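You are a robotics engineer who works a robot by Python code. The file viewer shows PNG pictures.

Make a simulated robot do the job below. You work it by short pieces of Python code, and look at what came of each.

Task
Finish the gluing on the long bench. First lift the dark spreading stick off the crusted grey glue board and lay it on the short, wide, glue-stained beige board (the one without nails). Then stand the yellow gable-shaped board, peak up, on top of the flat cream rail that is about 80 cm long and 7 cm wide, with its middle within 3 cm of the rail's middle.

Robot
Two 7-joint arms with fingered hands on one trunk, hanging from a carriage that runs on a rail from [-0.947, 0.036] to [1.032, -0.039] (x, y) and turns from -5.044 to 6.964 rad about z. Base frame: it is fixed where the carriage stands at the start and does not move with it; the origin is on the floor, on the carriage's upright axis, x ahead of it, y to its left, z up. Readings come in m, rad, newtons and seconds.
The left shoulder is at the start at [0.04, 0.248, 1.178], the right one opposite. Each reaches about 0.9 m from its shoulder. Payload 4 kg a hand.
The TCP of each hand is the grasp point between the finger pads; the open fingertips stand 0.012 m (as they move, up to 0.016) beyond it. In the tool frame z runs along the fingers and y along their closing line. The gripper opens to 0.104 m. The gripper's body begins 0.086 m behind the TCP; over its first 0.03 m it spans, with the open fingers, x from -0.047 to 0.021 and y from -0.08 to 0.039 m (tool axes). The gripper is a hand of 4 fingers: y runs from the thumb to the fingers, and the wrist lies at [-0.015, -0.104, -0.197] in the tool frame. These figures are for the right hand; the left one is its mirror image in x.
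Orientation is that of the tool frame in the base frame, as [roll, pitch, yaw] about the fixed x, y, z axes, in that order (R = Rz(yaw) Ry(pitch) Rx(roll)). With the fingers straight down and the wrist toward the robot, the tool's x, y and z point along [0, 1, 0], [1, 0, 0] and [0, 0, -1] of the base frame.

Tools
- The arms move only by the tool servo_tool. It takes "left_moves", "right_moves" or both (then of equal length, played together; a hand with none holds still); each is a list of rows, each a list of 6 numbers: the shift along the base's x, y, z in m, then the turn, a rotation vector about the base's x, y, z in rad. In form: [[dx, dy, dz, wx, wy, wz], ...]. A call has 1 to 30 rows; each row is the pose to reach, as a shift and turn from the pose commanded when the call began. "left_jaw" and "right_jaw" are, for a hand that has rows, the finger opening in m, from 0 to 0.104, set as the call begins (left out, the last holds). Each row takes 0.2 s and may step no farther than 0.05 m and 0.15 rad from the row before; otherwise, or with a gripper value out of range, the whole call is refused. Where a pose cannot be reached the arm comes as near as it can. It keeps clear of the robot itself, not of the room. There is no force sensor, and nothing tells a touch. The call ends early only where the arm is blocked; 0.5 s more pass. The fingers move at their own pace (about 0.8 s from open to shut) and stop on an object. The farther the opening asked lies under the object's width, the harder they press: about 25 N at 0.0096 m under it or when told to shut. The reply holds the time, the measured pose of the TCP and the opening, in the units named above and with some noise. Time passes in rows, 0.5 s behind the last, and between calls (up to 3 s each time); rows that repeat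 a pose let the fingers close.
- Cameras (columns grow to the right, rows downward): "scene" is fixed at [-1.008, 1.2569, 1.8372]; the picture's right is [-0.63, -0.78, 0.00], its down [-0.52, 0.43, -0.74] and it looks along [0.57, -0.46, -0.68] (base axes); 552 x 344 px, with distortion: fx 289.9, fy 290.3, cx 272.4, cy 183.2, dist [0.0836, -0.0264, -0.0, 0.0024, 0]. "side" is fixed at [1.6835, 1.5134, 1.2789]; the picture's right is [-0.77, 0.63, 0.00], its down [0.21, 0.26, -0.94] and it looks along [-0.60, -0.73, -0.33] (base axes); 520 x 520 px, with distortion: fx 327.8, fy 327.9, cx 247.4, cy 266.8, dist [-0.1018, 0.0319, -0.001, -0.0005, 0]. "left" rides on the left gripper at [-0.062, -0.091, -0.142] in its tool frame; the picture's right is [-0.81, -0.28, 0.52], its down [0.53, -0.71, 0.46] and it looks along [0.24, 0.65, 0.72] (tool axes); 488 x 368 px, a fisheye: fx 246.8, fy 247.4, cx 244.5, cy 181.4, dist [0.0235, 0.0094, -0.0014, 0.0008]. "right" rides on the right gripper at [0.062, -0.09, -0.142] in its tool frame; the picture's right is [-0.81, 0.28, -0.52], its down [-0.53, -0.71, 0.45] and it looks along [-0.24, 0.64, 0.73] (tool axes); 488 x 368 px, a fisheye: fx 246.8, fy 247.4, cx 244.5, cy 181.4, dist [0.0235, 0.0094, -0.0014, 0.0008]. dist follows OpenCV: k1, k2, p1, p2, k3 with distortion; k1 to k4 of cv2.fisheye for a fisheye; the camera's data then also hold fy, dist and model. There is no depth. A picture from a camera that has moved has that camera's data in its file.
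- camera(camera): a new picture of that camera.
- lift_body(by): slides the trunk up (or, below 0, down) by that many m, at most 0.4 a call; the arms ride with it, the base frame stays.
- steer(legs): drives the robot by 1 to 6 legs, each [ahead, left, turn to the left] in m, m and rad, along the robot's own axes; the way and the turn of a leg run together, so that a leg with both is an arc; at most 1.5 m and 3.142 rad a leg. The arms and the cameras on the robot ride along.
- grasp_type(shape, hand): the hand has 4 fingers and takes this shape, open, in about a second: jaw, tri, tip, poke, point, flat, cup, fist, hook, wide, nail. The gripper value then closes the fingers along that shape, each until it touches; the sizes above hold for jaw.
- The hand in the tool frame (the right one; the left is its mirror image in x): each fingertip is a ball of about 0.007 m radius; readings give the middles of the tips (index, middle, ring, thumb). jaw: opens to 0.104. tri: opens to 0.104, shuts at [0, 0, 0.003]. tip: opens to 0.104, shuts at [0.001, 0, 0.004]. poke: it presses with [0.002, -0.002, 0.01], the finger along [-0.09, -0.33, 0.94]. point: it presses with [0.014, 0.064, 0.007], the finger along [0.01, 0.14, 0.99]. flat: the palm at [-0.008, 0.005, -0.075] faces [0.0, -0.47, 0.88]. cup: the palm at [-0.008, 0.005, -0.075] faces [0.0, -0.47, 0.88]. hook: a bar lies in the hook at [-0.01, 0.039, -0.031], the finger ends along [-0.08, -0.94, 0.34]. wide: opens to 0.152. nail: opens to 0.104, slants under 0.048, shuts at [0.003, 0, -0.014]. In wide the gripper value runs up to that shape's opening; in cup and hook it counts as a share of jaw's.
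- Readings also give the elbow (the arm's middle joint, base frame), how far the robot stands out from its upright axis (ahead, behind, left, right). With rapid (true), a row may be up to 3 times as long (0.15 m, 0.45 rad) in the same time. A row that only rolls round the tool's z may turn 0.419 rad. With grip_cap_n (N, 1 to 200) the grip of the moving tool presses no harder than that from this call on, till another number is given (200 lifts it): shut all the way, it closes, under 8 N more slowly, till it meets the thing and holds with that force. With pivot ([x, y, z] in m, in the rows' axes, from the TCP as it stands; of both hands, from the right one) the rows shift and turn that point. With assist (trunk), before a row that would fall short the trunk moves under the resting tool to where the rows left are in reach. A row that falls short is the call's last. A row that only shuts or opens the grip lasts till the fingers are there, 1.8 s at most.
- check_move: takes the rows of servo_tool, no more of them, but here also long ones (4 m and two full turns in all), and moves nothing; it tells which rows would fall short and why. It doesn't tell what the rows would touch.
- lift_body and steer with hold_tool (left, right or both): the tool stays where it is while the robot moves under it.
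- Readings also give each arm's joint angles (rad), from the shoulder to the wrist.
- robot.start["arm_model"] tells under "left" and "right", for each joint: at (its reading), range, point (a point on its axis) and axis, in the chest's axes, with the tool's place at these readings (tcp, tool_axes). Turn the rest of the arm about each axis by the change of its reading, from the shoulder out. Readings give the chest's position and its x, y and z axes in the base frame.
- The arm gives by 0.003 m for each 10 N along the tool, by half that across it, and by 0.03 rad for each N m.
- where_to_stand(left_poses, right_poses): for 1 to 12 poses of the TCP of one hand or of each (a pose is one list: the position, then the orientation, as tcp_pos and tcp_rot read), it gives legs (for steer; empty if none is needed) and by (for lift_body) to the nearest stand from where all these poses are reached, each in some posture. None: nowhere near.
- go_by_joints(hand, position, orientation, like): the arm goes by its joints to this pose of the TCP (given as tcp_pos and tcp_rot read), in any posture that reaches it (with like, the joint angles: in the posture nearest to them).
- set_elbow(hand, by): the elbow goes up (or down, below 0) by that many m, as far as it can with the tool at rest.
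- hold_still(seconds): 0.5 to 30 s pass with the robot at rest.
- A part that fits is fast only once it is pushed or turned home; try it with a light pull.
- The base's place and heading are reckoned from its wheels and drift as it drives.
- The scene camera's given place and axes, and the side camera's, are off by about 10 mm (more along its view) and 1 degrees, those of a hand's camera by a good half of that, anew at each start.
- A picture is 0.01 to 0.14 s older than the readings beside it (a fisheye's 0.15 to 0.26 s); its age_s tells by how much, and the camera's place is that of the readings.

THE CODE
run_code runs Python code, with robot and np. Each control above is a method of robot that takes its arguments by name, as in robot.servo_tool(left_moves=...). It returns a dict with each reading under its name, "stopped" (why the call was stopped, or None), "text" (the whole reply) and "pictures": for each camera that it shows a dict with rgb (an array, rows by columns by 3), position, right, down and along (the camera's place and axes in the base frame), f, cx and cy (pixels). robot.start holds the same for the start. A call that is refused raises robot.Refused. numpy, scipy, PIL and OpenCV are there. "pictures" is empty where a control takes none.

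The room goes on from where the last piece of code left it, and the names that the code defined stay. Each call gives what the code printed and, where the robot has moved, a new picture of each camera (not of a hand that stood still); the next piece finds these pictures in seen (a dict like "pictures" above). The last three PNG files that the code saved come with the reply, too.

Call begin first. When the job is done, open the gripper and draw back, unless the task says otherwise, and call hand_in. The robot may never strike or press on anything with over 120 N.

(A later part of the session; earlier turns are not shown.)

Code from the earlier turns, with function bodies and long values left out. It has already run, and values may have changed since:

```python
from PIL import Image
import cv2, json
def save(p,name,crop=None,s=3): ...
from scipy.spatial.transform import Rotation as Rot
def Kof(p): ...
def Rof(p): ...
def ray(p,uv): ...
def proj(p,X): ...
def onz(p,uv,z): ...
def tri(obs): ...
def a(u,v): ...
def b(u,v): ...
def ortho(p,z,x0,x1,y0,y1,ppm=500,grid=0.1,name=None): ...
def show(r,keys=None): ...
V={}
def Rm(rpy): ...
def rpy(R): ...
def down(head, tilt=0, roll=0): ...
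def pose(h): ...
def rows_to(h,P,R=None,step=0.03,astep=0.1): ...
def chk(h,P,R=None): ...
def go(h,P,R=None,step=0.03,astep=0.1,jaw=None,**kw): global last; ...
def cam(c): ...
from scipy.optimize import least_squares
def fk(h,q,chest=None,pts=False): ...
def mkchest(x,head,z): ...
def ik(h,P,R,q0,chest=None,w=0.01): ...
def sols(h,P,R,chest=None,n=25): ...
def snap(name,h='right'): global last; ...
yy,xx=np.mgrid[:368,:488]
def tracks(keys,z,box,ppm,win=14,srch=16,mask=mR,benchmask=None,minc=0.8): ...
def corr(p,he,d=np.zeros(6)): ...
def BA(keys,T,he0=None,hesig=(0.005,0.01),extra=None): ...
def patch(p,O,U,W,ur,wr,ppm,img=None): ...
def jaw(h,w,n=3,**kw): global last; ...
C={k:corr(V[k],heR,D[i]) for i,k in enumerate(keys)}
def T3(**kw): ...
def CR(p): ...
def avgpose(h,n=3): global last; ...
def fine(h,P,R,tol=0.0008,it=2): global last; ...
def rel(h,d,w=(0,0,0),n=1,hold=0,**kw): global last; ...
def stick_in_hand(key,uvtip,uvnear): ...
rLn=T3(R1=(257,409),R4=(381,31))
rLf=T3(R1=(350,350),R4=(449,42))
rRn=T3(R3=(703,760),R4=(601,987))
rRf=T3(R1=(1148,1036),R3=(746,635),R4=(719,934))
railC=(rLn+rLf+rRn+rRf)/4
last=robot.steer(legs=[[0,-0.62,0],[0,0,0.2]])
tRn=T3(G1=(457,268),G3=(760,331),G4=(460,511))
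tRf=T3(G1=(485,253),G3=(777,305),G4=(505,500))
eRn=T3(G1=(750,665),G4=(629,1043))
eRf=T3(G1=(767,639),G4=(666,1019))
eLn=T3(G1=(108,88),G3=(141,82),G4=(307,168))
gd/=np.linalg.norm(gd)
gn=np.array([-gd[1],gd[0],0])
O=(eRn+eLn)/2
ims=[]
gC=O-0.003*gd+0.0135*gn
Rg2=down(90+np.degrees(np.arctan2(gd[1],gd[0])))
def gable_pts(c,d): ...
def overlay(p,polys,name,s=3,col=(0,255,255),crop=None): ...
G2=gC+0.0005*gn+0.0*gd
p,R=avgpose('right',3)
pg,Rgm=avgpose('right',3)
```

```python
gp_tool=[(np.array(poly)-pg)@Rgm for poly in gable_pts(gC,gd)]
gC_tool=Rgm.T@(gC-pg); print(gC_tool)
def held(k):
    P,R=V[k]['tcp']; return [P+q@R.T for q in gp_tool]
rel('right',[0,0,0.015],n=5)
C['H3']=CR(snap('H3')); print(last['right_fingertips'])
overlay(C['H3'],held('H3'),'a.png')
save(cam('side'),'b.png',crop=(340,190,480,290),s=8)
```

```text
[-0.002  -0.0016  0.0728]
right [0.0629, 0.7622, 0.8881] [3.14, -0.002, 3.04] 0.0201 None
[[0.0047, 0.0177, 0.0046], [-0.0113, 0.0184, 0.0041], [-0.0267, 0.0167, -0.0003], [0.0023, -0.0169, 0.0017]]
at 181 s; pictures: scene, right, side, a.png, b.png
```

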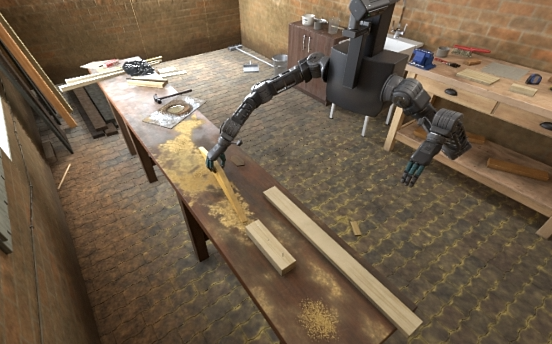

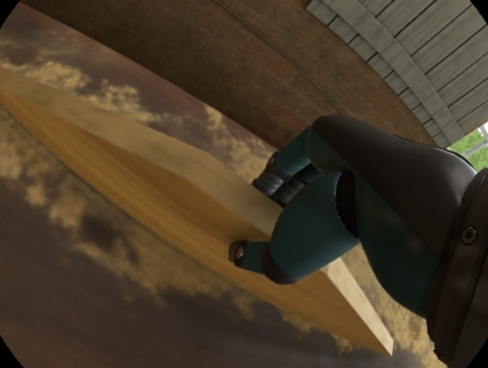

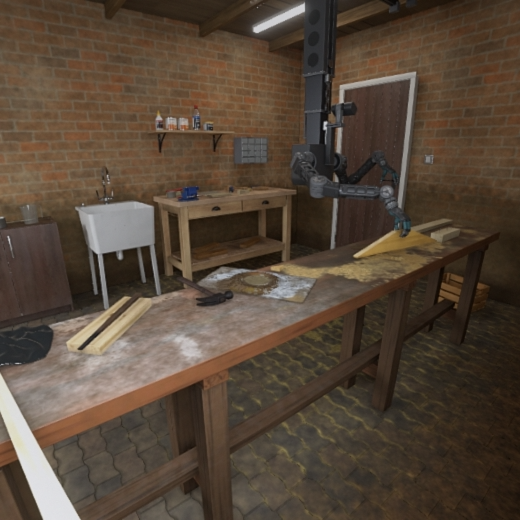

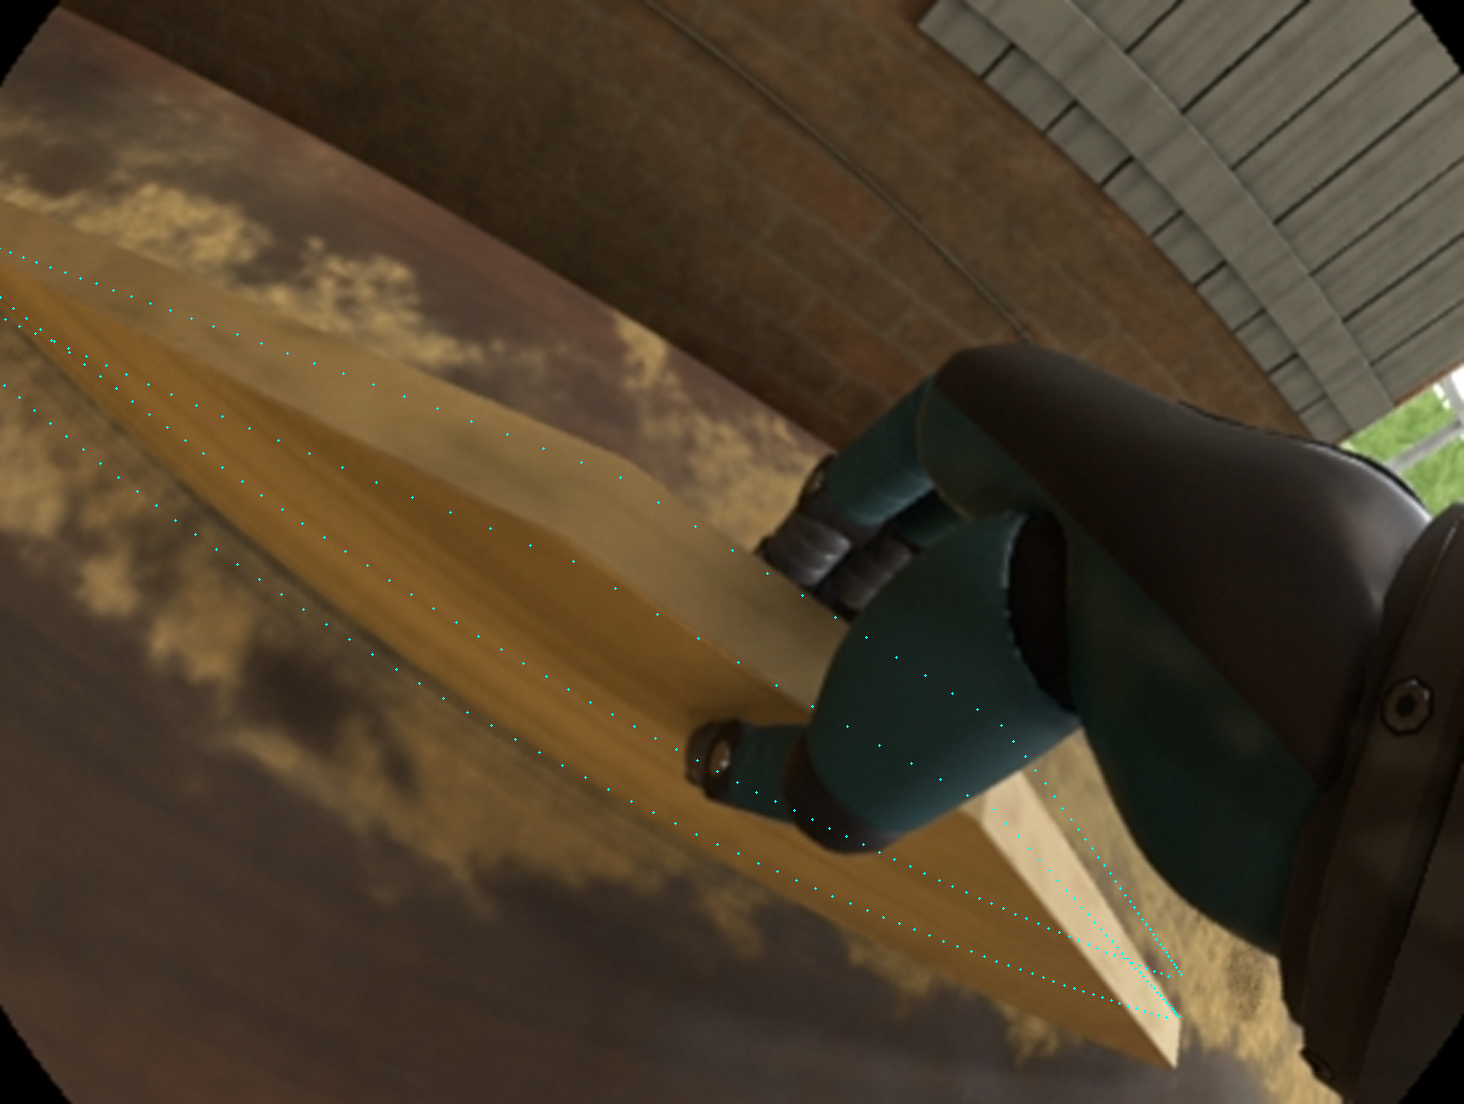

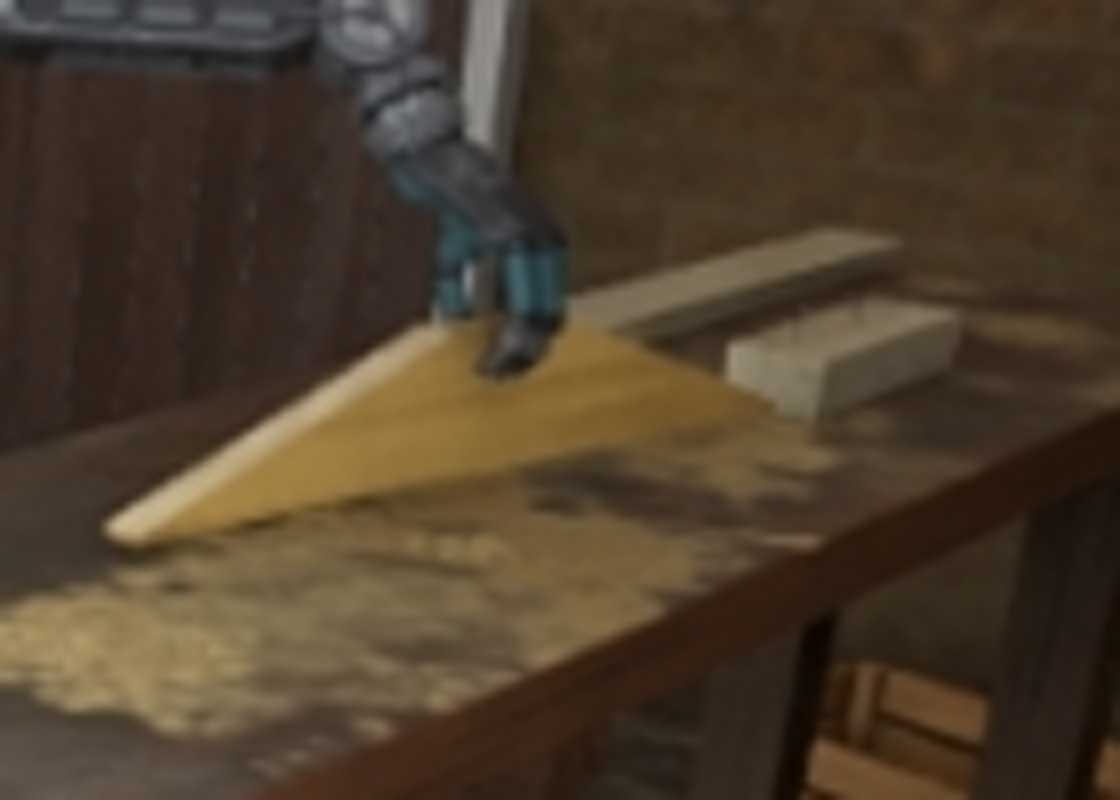

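```python
last=robot.hold_still(seconds=3)
C['H4']=CR(snap('H4')); print(last['right_fingertips'],last['right_width'])
print('diff H3-H4',np.abs(cv2.GaussianBlur(V['H3']['rgb'].astype(np.float32),(0,0),1)-cv2.GaussianBlur(V['H4']['rgb'].astype(np.float32),(0,0),1))[200:,:].mean())
def moved(x): return [q@Rot.from_rotvec(x[3:]).as_matrix().T+x[:3] for q in gp_tool]
def fitheld(k,pts,edges):
    # pts: (side,vertex,uv3x); edges: (side,v0,v1,[uv3x...])
    p=C[k];P,R=V[k]['tcp']
    def f(x):
        g=[P+q@R.T for q in moved(x)]; r=[]
        for s_,v,uv in pts: r+=list(proj(p,g[s_][v])-np.array(a(*uv)))
        for s_,v0,v1,uvs in edges:
            nrm=np.cross(g[s_][v0]-p['position'],g[s_][v1]-p['position']); nrm/=np.linalg.norm(nrm)
            for uv in uvs: r.append(247*nrm@ray(p,a(*uv)))
        return np.r_[r,x[:3]/0.003,x[3:]/0.2]
    s=least_squares(f,np.zeros(6)); print(s.x[:3],np.degrees(s.x[3:]),np.round(s.fun,1)); return s.x
xh=fitheld('H3',[(0,4,(1175,1068)),(1,4,(1180,1018)),(0,3,(982,820))],[(1,1,2,[(0,196),(300,320),(560,430)]),(1,2,3,[(660,482),(820,598)]),(0,1,2,[(200,368),(450,482)]),(0,2,3,[(640,595),(780,690)]),(0,0,5,[(100,410),(400,655),(900,945)])])
def held(k,x=None):
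    P,R=V[k]['tcp']; return [P+q@R.T for q in moved(xh if x is None else x)]
overlay(C['H4'],held('H4'),'a.png')
```

```text
[[0.0047, 0.0177, 0.0046], [-0.0124, 0.0183, 0.0046], [-0.0282, 0.0178, 0.0007], [-0.0004, -0.0171, 0.0021]] 0.0194
diff H3-H4 4.3917737
[ 0.0044 -0.0017 -0.0025] [-0.2904 -0.2071  4.2178] [ 0.4 -2.2  0.3  0.1  0.5  0.6 -0.5 -0.1 -0.2 -1.6 -2.   2.   0.1  1.2  0.7  0.1  0.4 -1.5  1.5 -0.6 -0.8 -0.  -0.   0.4]
at 185 s; pictures: scene, side, a.png
```

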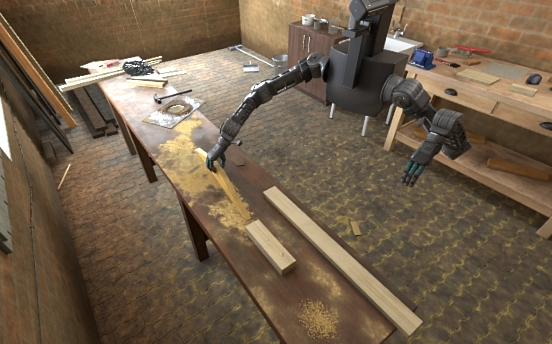

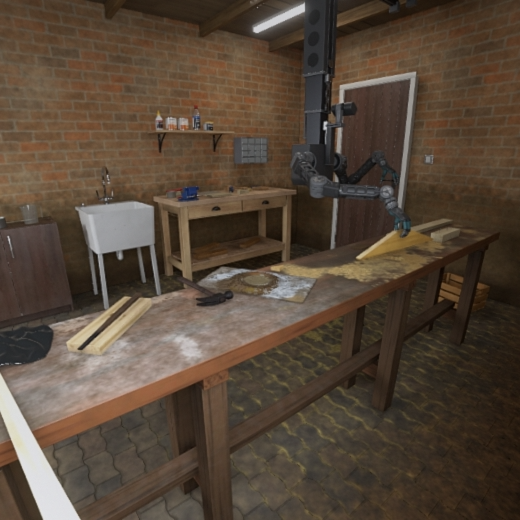

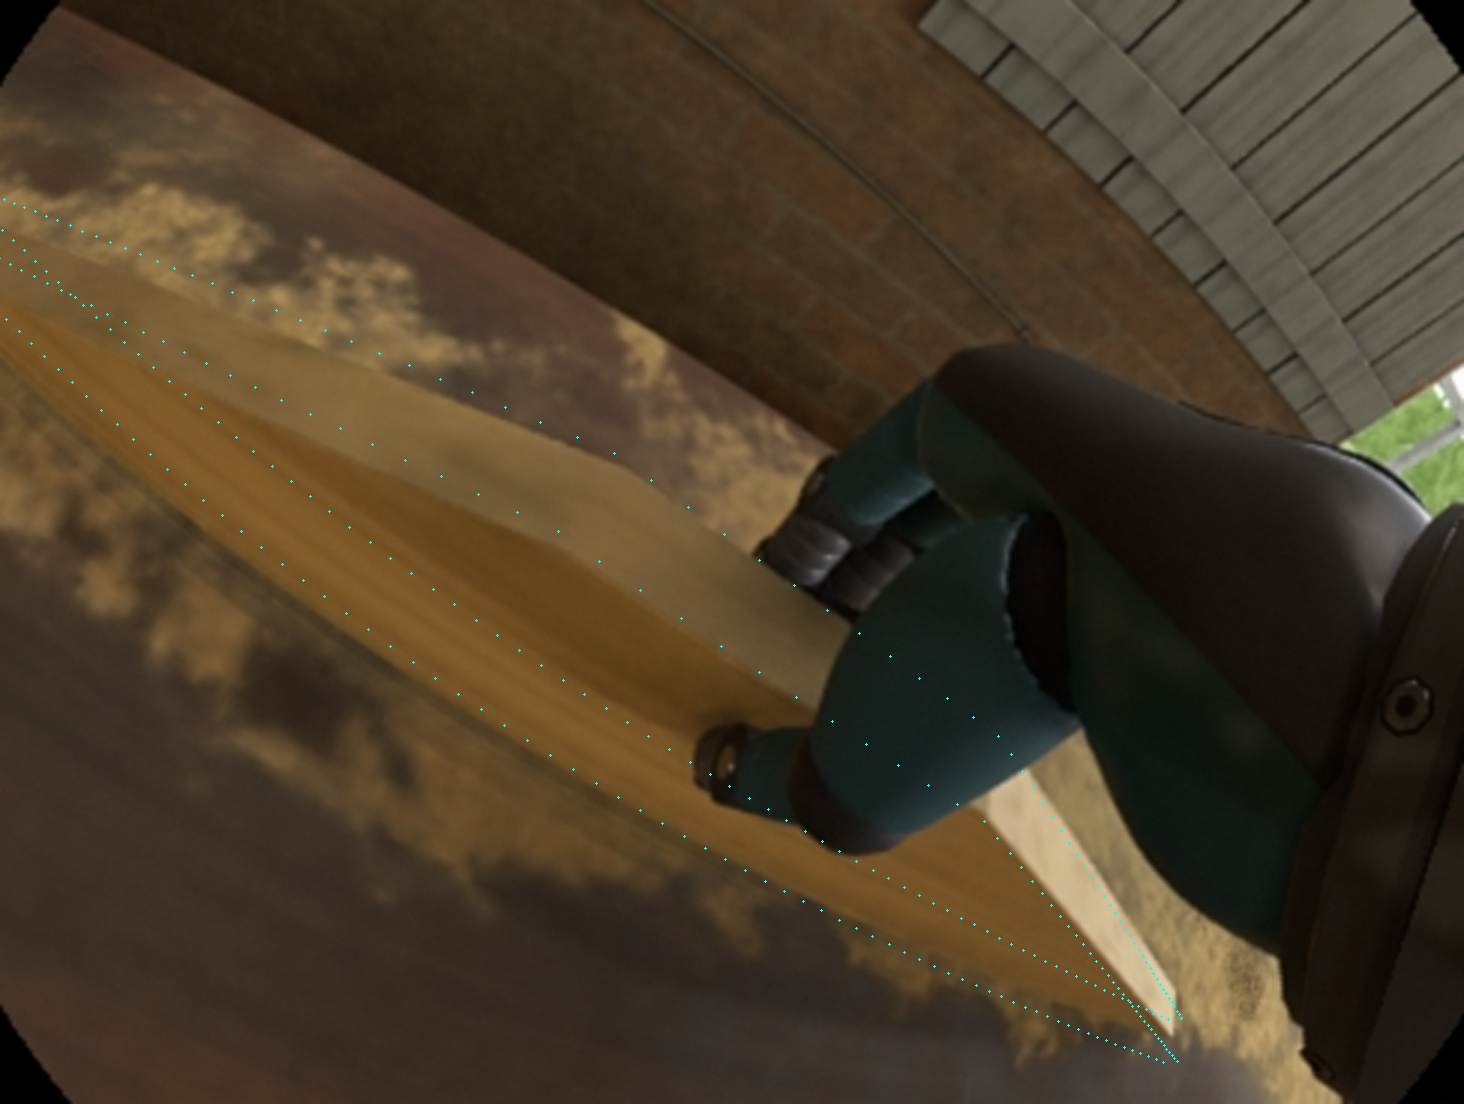

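```python
def tipuv(p):
    im=p['rgb'].astype(float); sub=im[285:368,345:420]
    m=((sub[...,2]>0.58*sub[...,0])&(sub[...,0]>150)).astype(np.uint8)
    n,l,st,_=cv2.connectedComponentsWithStats(m); i=1+np.argmax(st[1:,4]); ys,xs=np.nonzero(l==i); j=np.argmax(ys+0.3*xs)
    return xs[j]+345,ys[j]+285
cr=[]
for i in range(12):
    p=snap('tmp'); print(last['t'],tipuv(p),last['right_width']); cr.append(cv2.resize(p['rgb'][200:368,200:420],None,fx=1.7,fy=1.7))
Image.fromarray(np.vstack([np.hstack(cr[i:i+4]) for i in (0,4,8)])).save('a.png')
```

```text
185.1 (np.int64(390), np.int64(344)) 0.0194
185.7 (np.int64(390), np.int64(344)) 0.0194
186.2 (np.int64(390), np.int64(343)) 0.0194
186.7 (np.int64(390), np.int64(344)) 0.0194
187.2 (np.int64(391), np.int64(343)) 0.0194
187.7 (np.int64(390), np.int64(344)) 0.0194
188.2 (np.int64(388), np.int64(337)) 0.02
188.7 (np.int64(388), np.int64(337)) 0.0204
189.2 (np.int64(388), np.int64(336)) 0.0191
189.7 (np.int64(388), np.int64(337)) 0.0191
190.2 (np.int64(388), np.int64(337)) 0.0191
190.8 (np.int64(388), np.int64(336)) 0.0191
at 191 s; pictures: scene, side, a.png
```

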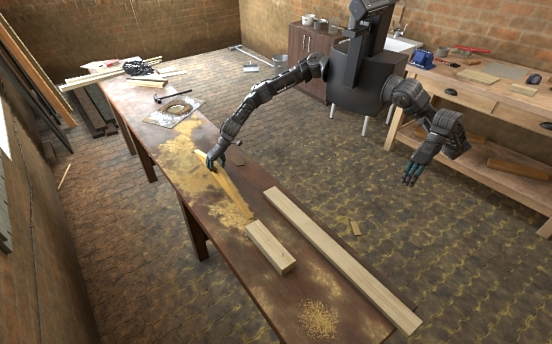

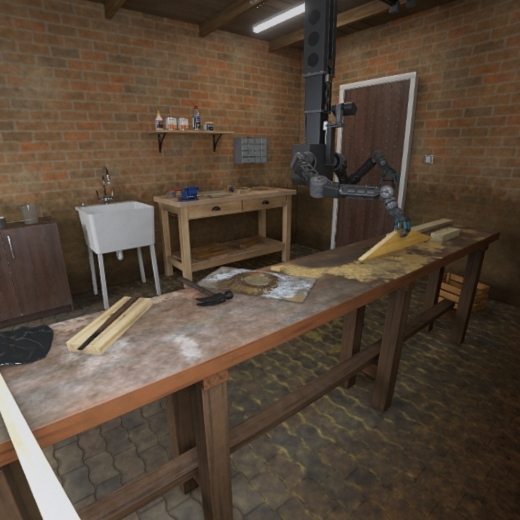

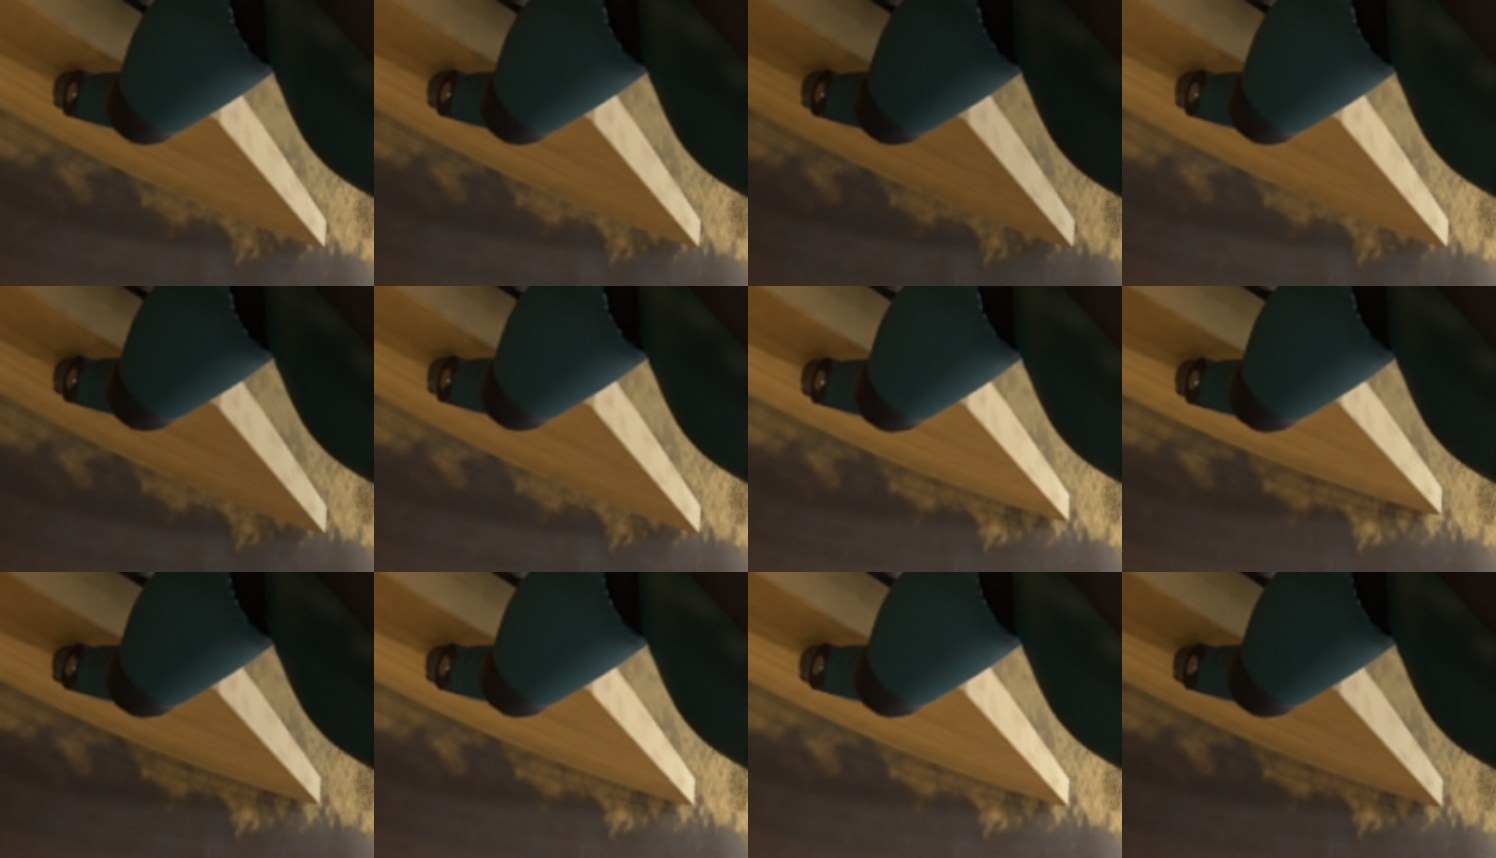

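```python
from scipy.ndimage import map_coordinates
mG=np.full((368,488),255,np.uint8); cv2.fillPoly(mG,[(np.array([(735,550),(820,430),(940,335),(1040,330),(1200,385),(1464,470),(1464,1104),(1270,1104),(1260,965),(1130,880),(1075,760),(860,875),(680,810),(670,720),(790,705),(830,630)])/3).astype(np.int32)],0)
mG[np.hypot(xx-244.5,yy-181.4)>280]=0
def autofit(k,x0,rngs=(8,4,2.5)):
    p=C[k];P,R=V[k]['tcp']; im=cv2.GaussianBlur(p['rgb'].astype(np.float32),(0,0),0.9); x=np.array(x0,float)
    E=[(1,1,2),(1,2,3),(1,3,4),(0,1,2),(0,2,3),(0,3,4),(0,0,5)]
    for rg in rngs:
        g=[P+q@R.T for q in moved(x)]; obs=[]
        for s_,v0,v1 in E:
            A,B=g[s_][v0],g[s_][v1]; n=int(np.linalg.norm(A-B)/0.006)
            ts=np.linspace(0.04,0.96,n); Q=A+(B-A)*ts[:,None]; uv=proj(p,Q); tg=proj(p,Q+(B-A)*0.001)-uv; tg/=np.linalg.norm(tg,axis=1)[:,None]; nr=np.c_[-tg[:,1],tg[:,0]]
            off=np.arange(-rg-1,rg+1.01,0.25); Gs=[];I=[]
            for i in range(n):
                u,v=uv[i]
                if not(4<u<484 and 4<v<364) or mG[int(v),int(u)]==0: continue
                c=uv[i]+off[:,None]*nr[i]; pr=np.array([map_coordinates(im[...,ch],[c[:,1],c[:,0]],order=1,mode='nearest') for ch in range(3)])
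                Gs.append(np.linalg.norm(pr[:,8:]-pr[:,:-8],axis=0)); I.append(i)
            for j,i in enumerate(I):
                gs=np.mean(Gs[max(0,j-2):j+3],0); obs.append((s_,v0,v1,ray(p,uv[i]+off[4+np.argmax(gs)]*nr[i])))
        def f(x):
            g=[P+q@R.T for q in moved(x)]; N={}
            for e in E:
                nrm=np.cross(g[e[0]][e[1]]-p['position'],g[e[0]][e[2]]-p['position']); N[e]=nrm/np.linalg.norm(nrm)
            return np.r_[[247*N[o[:3]]@o[3] for o in obs],x[:3]/0.01,x[3:]/0.2]
        s=least_squares(f,x,loss='cauchy',f_scale=0.7); x=s.x
    print(k,'shift mm',np.round(x[:3]*1000,1),'rot deg',np.round(np.degrees(x[3:]),1),'med res',np.round(np.median(np.abs(s.fun)),2)); return x
C['H5']=CR(snap('H5'))
x2=autofit('H2',np.zeros(6)); x3=autofit('H3',xh); x4=autofit('H4',xh*0.3); x5=autofit('H5',np.zeros(6))
overlay(C['H5'],held('H5',x5),'a.png')
```

```text
H2 shift mm [ 2.3 -2.3 -2.2] rot deg [-1.1  0.  -0.2] med res 0.26
H3 shift mm [ 3.9 -2.6 -2.4] rot deg [-0.7 -0.4  4.8] med res 0.26
H4 shift mm [ 2.9 -2.6 -2.1] rot deg [-0.2  0.5  1.6] med res 0.23
H5 shift mm [ 3.8 -3.6 -2.2] rot deg [-0.8  1.5 -0.8] med res 0.23
at 191 s; pictures: scene, side, a.png
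```

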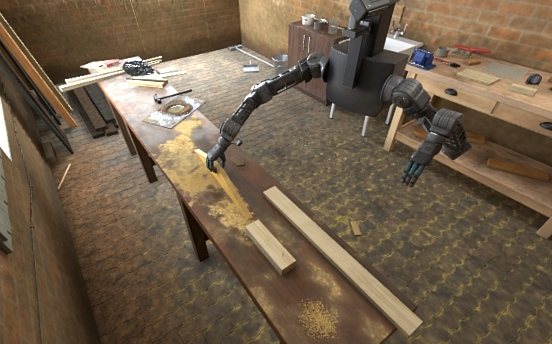

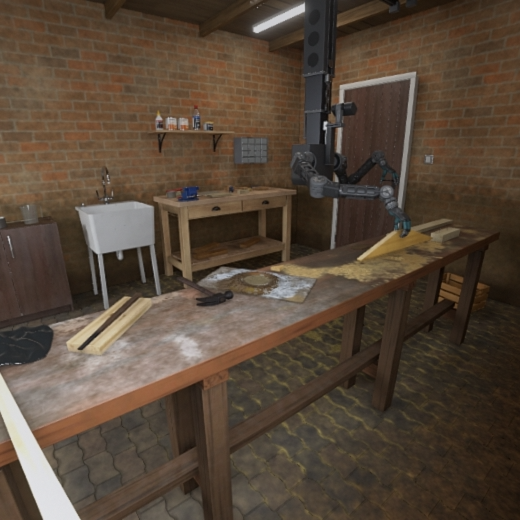

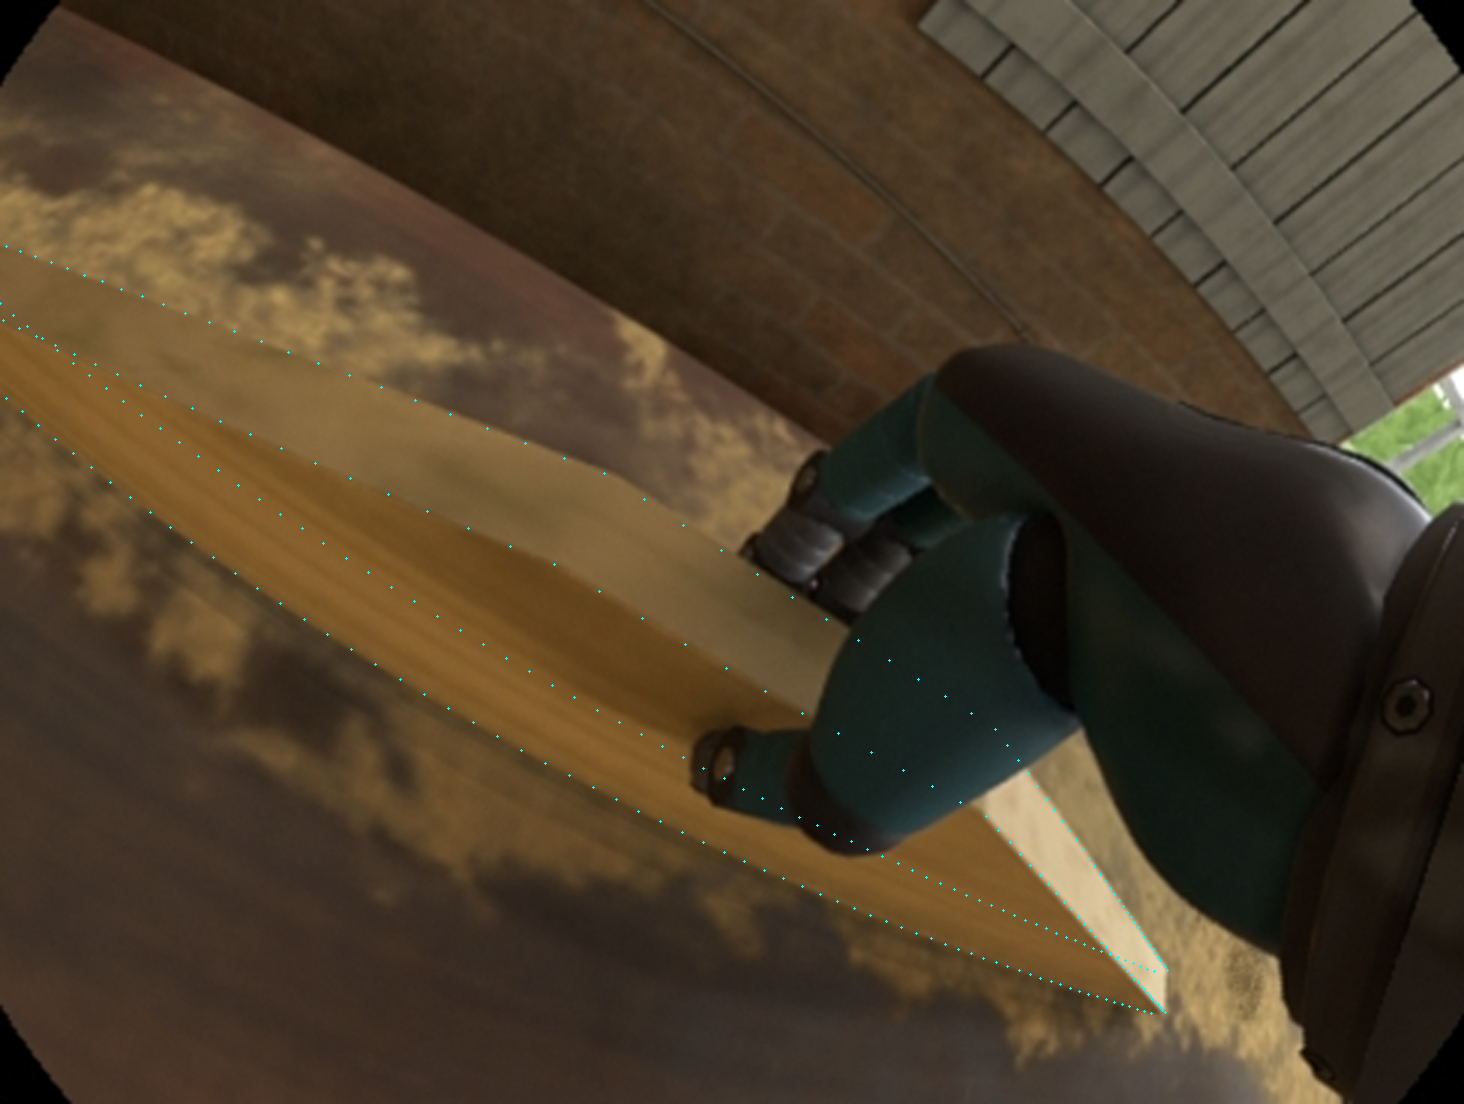

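```python
rel('right',[0.01,0,0.06],n=8)
go('right',[0.06,0.60,0.948],down(87.7),step=0.012,astep=0.01)
C['H6']=CR(snap('H6')); x6=autofit('H6',x5); print(last['right_width'],last['right_fingertips'])
overlay(C['H6'],held('H6',x6),'a.png',s=2)
```

```text
right [0.0736, 0.7636, 0.9489] [3.14, -0.002, 3.04] 0.0192 None
right at [0.0591 0.5985 0.9492] err [-0.0009 -0.0015  0.0012] rot err [ 0.0006  0.001  -0.0035] w 0.0192
H6 shift mm [ 1.8 -2.6 -1.3] rot deg [-1.1  1.   2.2] med res 0.23
0.0192 [[0.0049, 0.0166, 0.0039], [-0.0115, 0.0182, 0.0039], [-0.0281, 0.017, 0.0004], [0.0, -0.0173, 0.0033]]
at 198 s; pictures: scene, right, side, a.png
```

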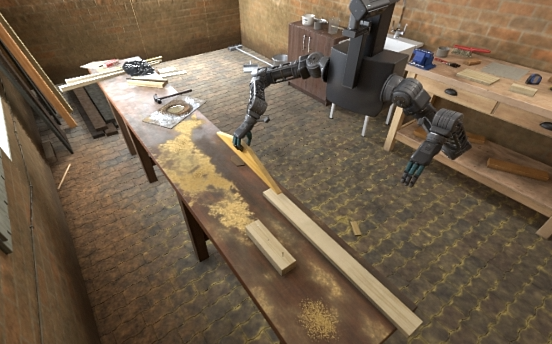

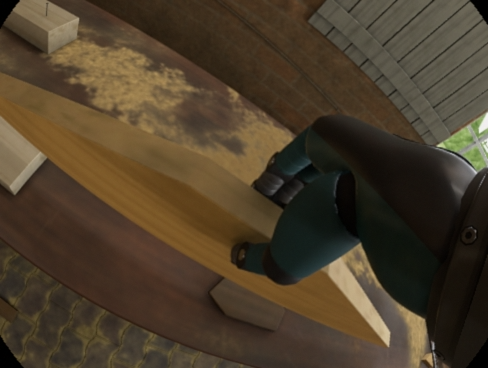

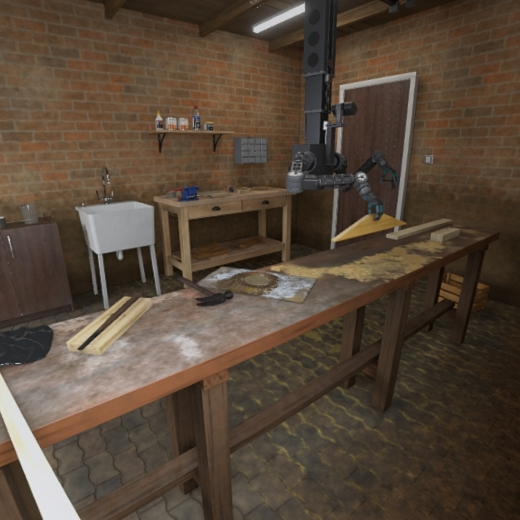

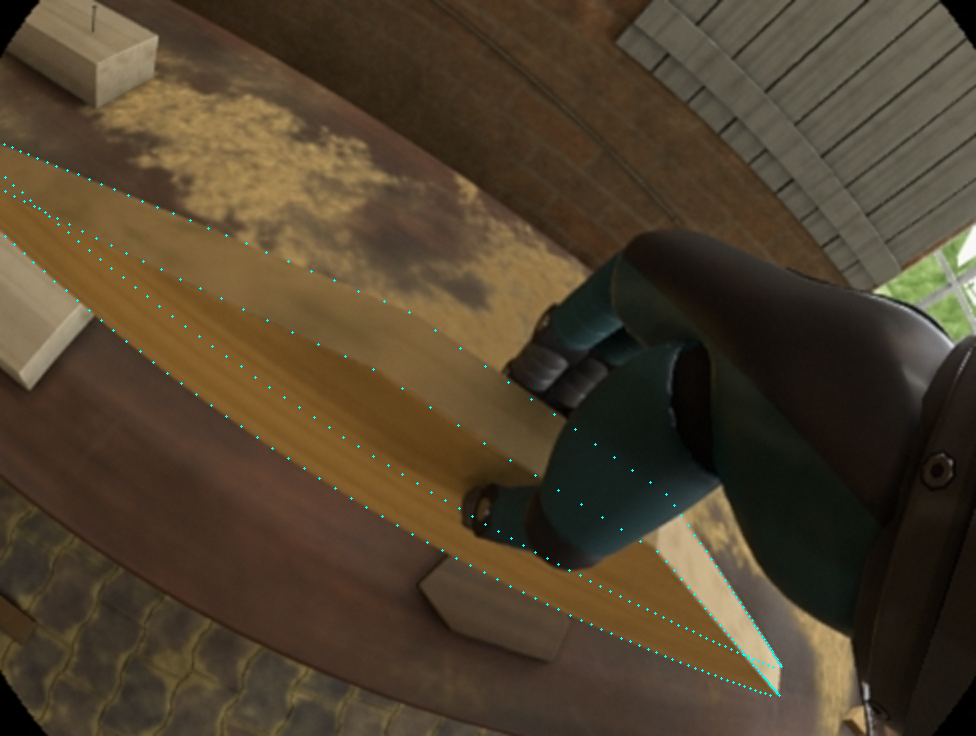

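```python
hd=last['robot x, y, heading'][2]; dx,dy=-0.62,0.0235
last=robot.steer(legs=[[dx*np.cos(hd)+dy*np.sin(hd),-dx*np.sin(hd)+dy*np.cos(hd),0]]); show(last)
C['H7']=CR(snap('H7')); x7=autofit('H7',x6); print(last['right_fingertips'])
railpoly=[np.r_[q[:2],0.8202] for q in (rLn,rLf,rRf,rRn,rLn)]
overlay(C['H7'],held('H7',x7)+[railpoly],'a.png')
save(cam('scene'),'b.png',crop=(220,120,460,344),s=5)
```

```text
stopped None
  t 201.3
  left_tcp_pos [-1.2465, 0.3117, 1.0779]
  left_tcp_rot [-3.141, 0.0, -3.016]
  left_width 0.1039
  left_elbow [-1.2369, -0.0553, 1.0407]
  right_tcp_pos [-0.5311, 0.6192, 0.9481]
  right_tcp_rot [3.14, 0.0, 3.09]
  right_width 0.0192
  right_elbow [-0.2517, 0.2873, 1.135]
  right_joint angles [0.932, 1.054, -1.066, 1.97, 0.709, -1.286, 1.075]
  robot x, y, heading [-0.7382, 0.0279, 1.698]
  chest position [-0.7381, 0.0262, 1.2337]
H7 shift mm [ 3.3 -3.3 -2.4] rot deg [-1.3  1.1  2.2] med res 0.22
[[0.0049, 0.0166, 0.0039], [-0.0115, 0.0182, 0.0039], [-0.0281, 0.017, 0.0004], [0.0, -0.0173, 0.0033]]
at 202 s; pictures: scene, right, left, side, a.png, b.png
```

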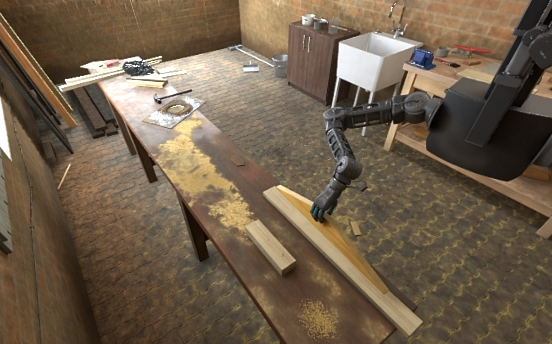

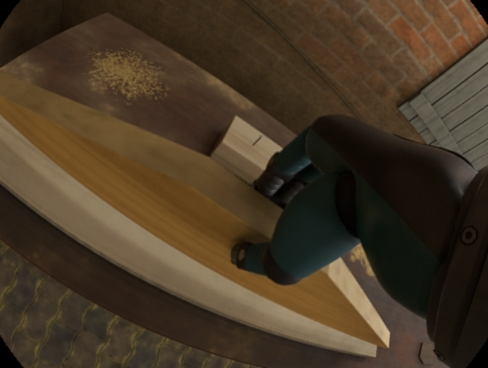

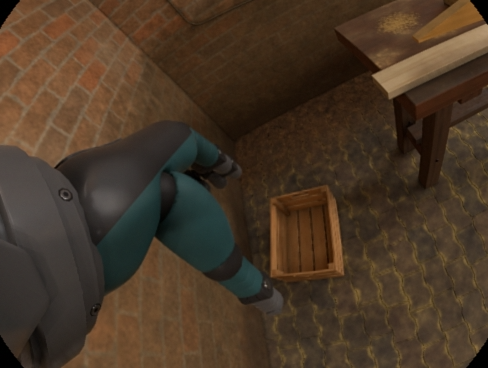

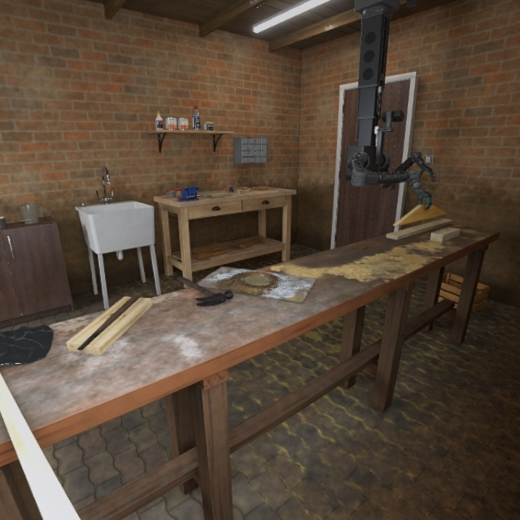

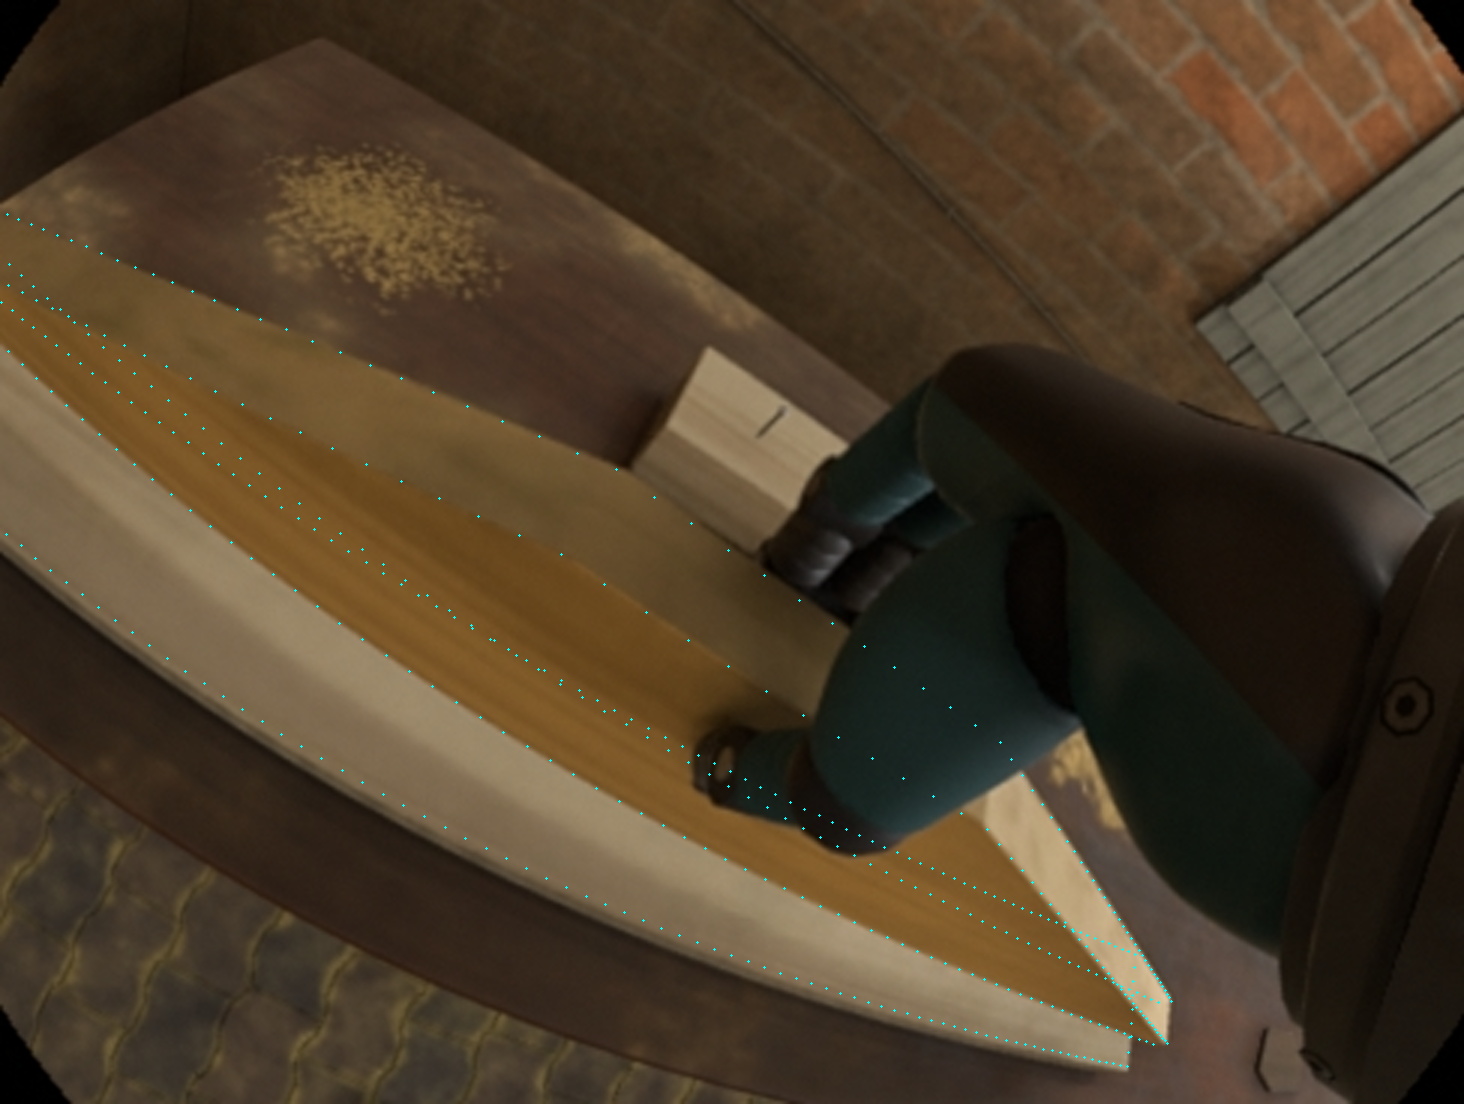

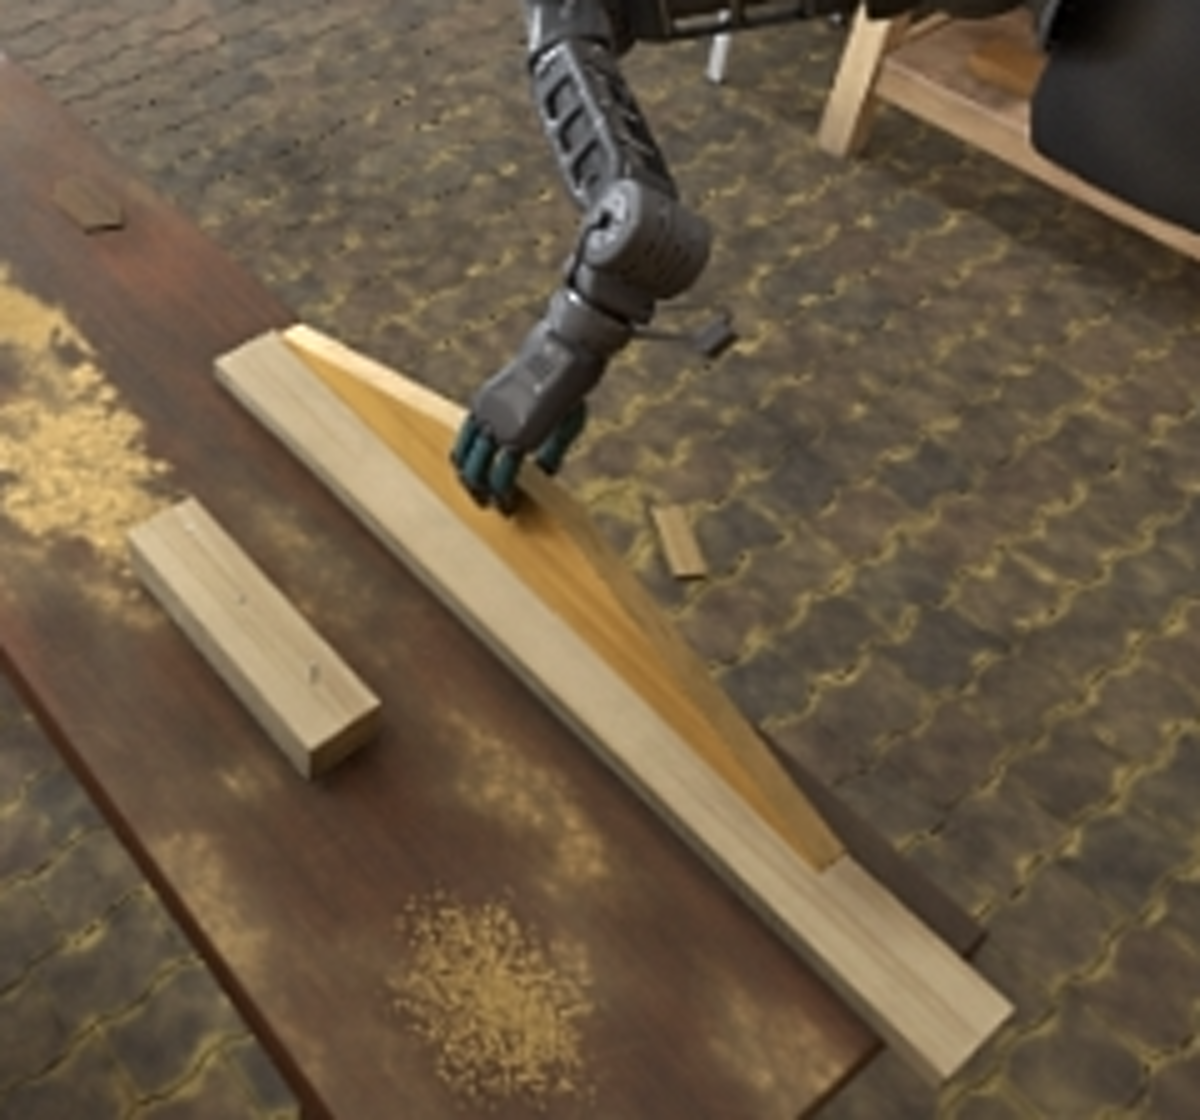

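```python
print(onz(C['H7'],a(1129,1067),0.8202),rRn, onz(C['H7'],[a(0,540),a(300,760),a(700,950)],0.8202))
rdir=(rRn+rRf-rLn-rLf); rdir[2]=0; rdir/=np.linalg.norm(rdir); rn=np.array([-rdir[1],rdir[0],0]); print(np.degrees(np.arctan2(rdir[1],rdir[0])))
F0=np.c_[gd,gn,[0,0,1]]; F1=np.c_[rdir,rn,[0,0,1]]
def target(x,h=0.0):
    Rin=(Rot.from_rotvec(x[3:])*Rot.from_rotvec(x2[3:]).inv()).as_matrix(); tin=x[:3]-Rin@x2[:3]
    R=F1@(Rin@Rgm.T@F0).T
    c=railC-0.001*rn+[0,0,h]
    return c-R@(Rin@gC_tool+tin),R
P,R=target(x7,0.014); print(P,np.degrees(rpy(R)))
go('right',P,R,step=0.007,astep=0.008)
C['H8']=CR(snap('H8')); x8=autofit('H8',x7); print(last['right_width'])
overlay(C['H8'],held('H8',x8)+[railpoly],'a.png')
save(cam('scene'),'b.png',crop=(220,120,460,344),s=5)
```

```text
[-0.153   0.5688  0.8202] [-0.1556  0.5693  0.8192] [[-0.7644  0.5905  0.8202]
 [-0.6242  0.5838  0.8202]
 [-0.4617  0.5792  0.8202]]
-2.300836028466414
[-0.5648  0.6239  0.9068] [-179.9924    0.9939 -179.9253]
right at [-0.5648  0.6246  0.9085] err [0.     0.0007 0.0017] rot err [ 0.0007 -0.0007 -0.0007] w 0.0192
H8 shift mm [ 3.9 -4.2 -1.9] rot deg [-1.4  1.2  2.4] med res 0.26
0.0192
at 204 s; pictures: scene, right, side, a.png, b.png
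```

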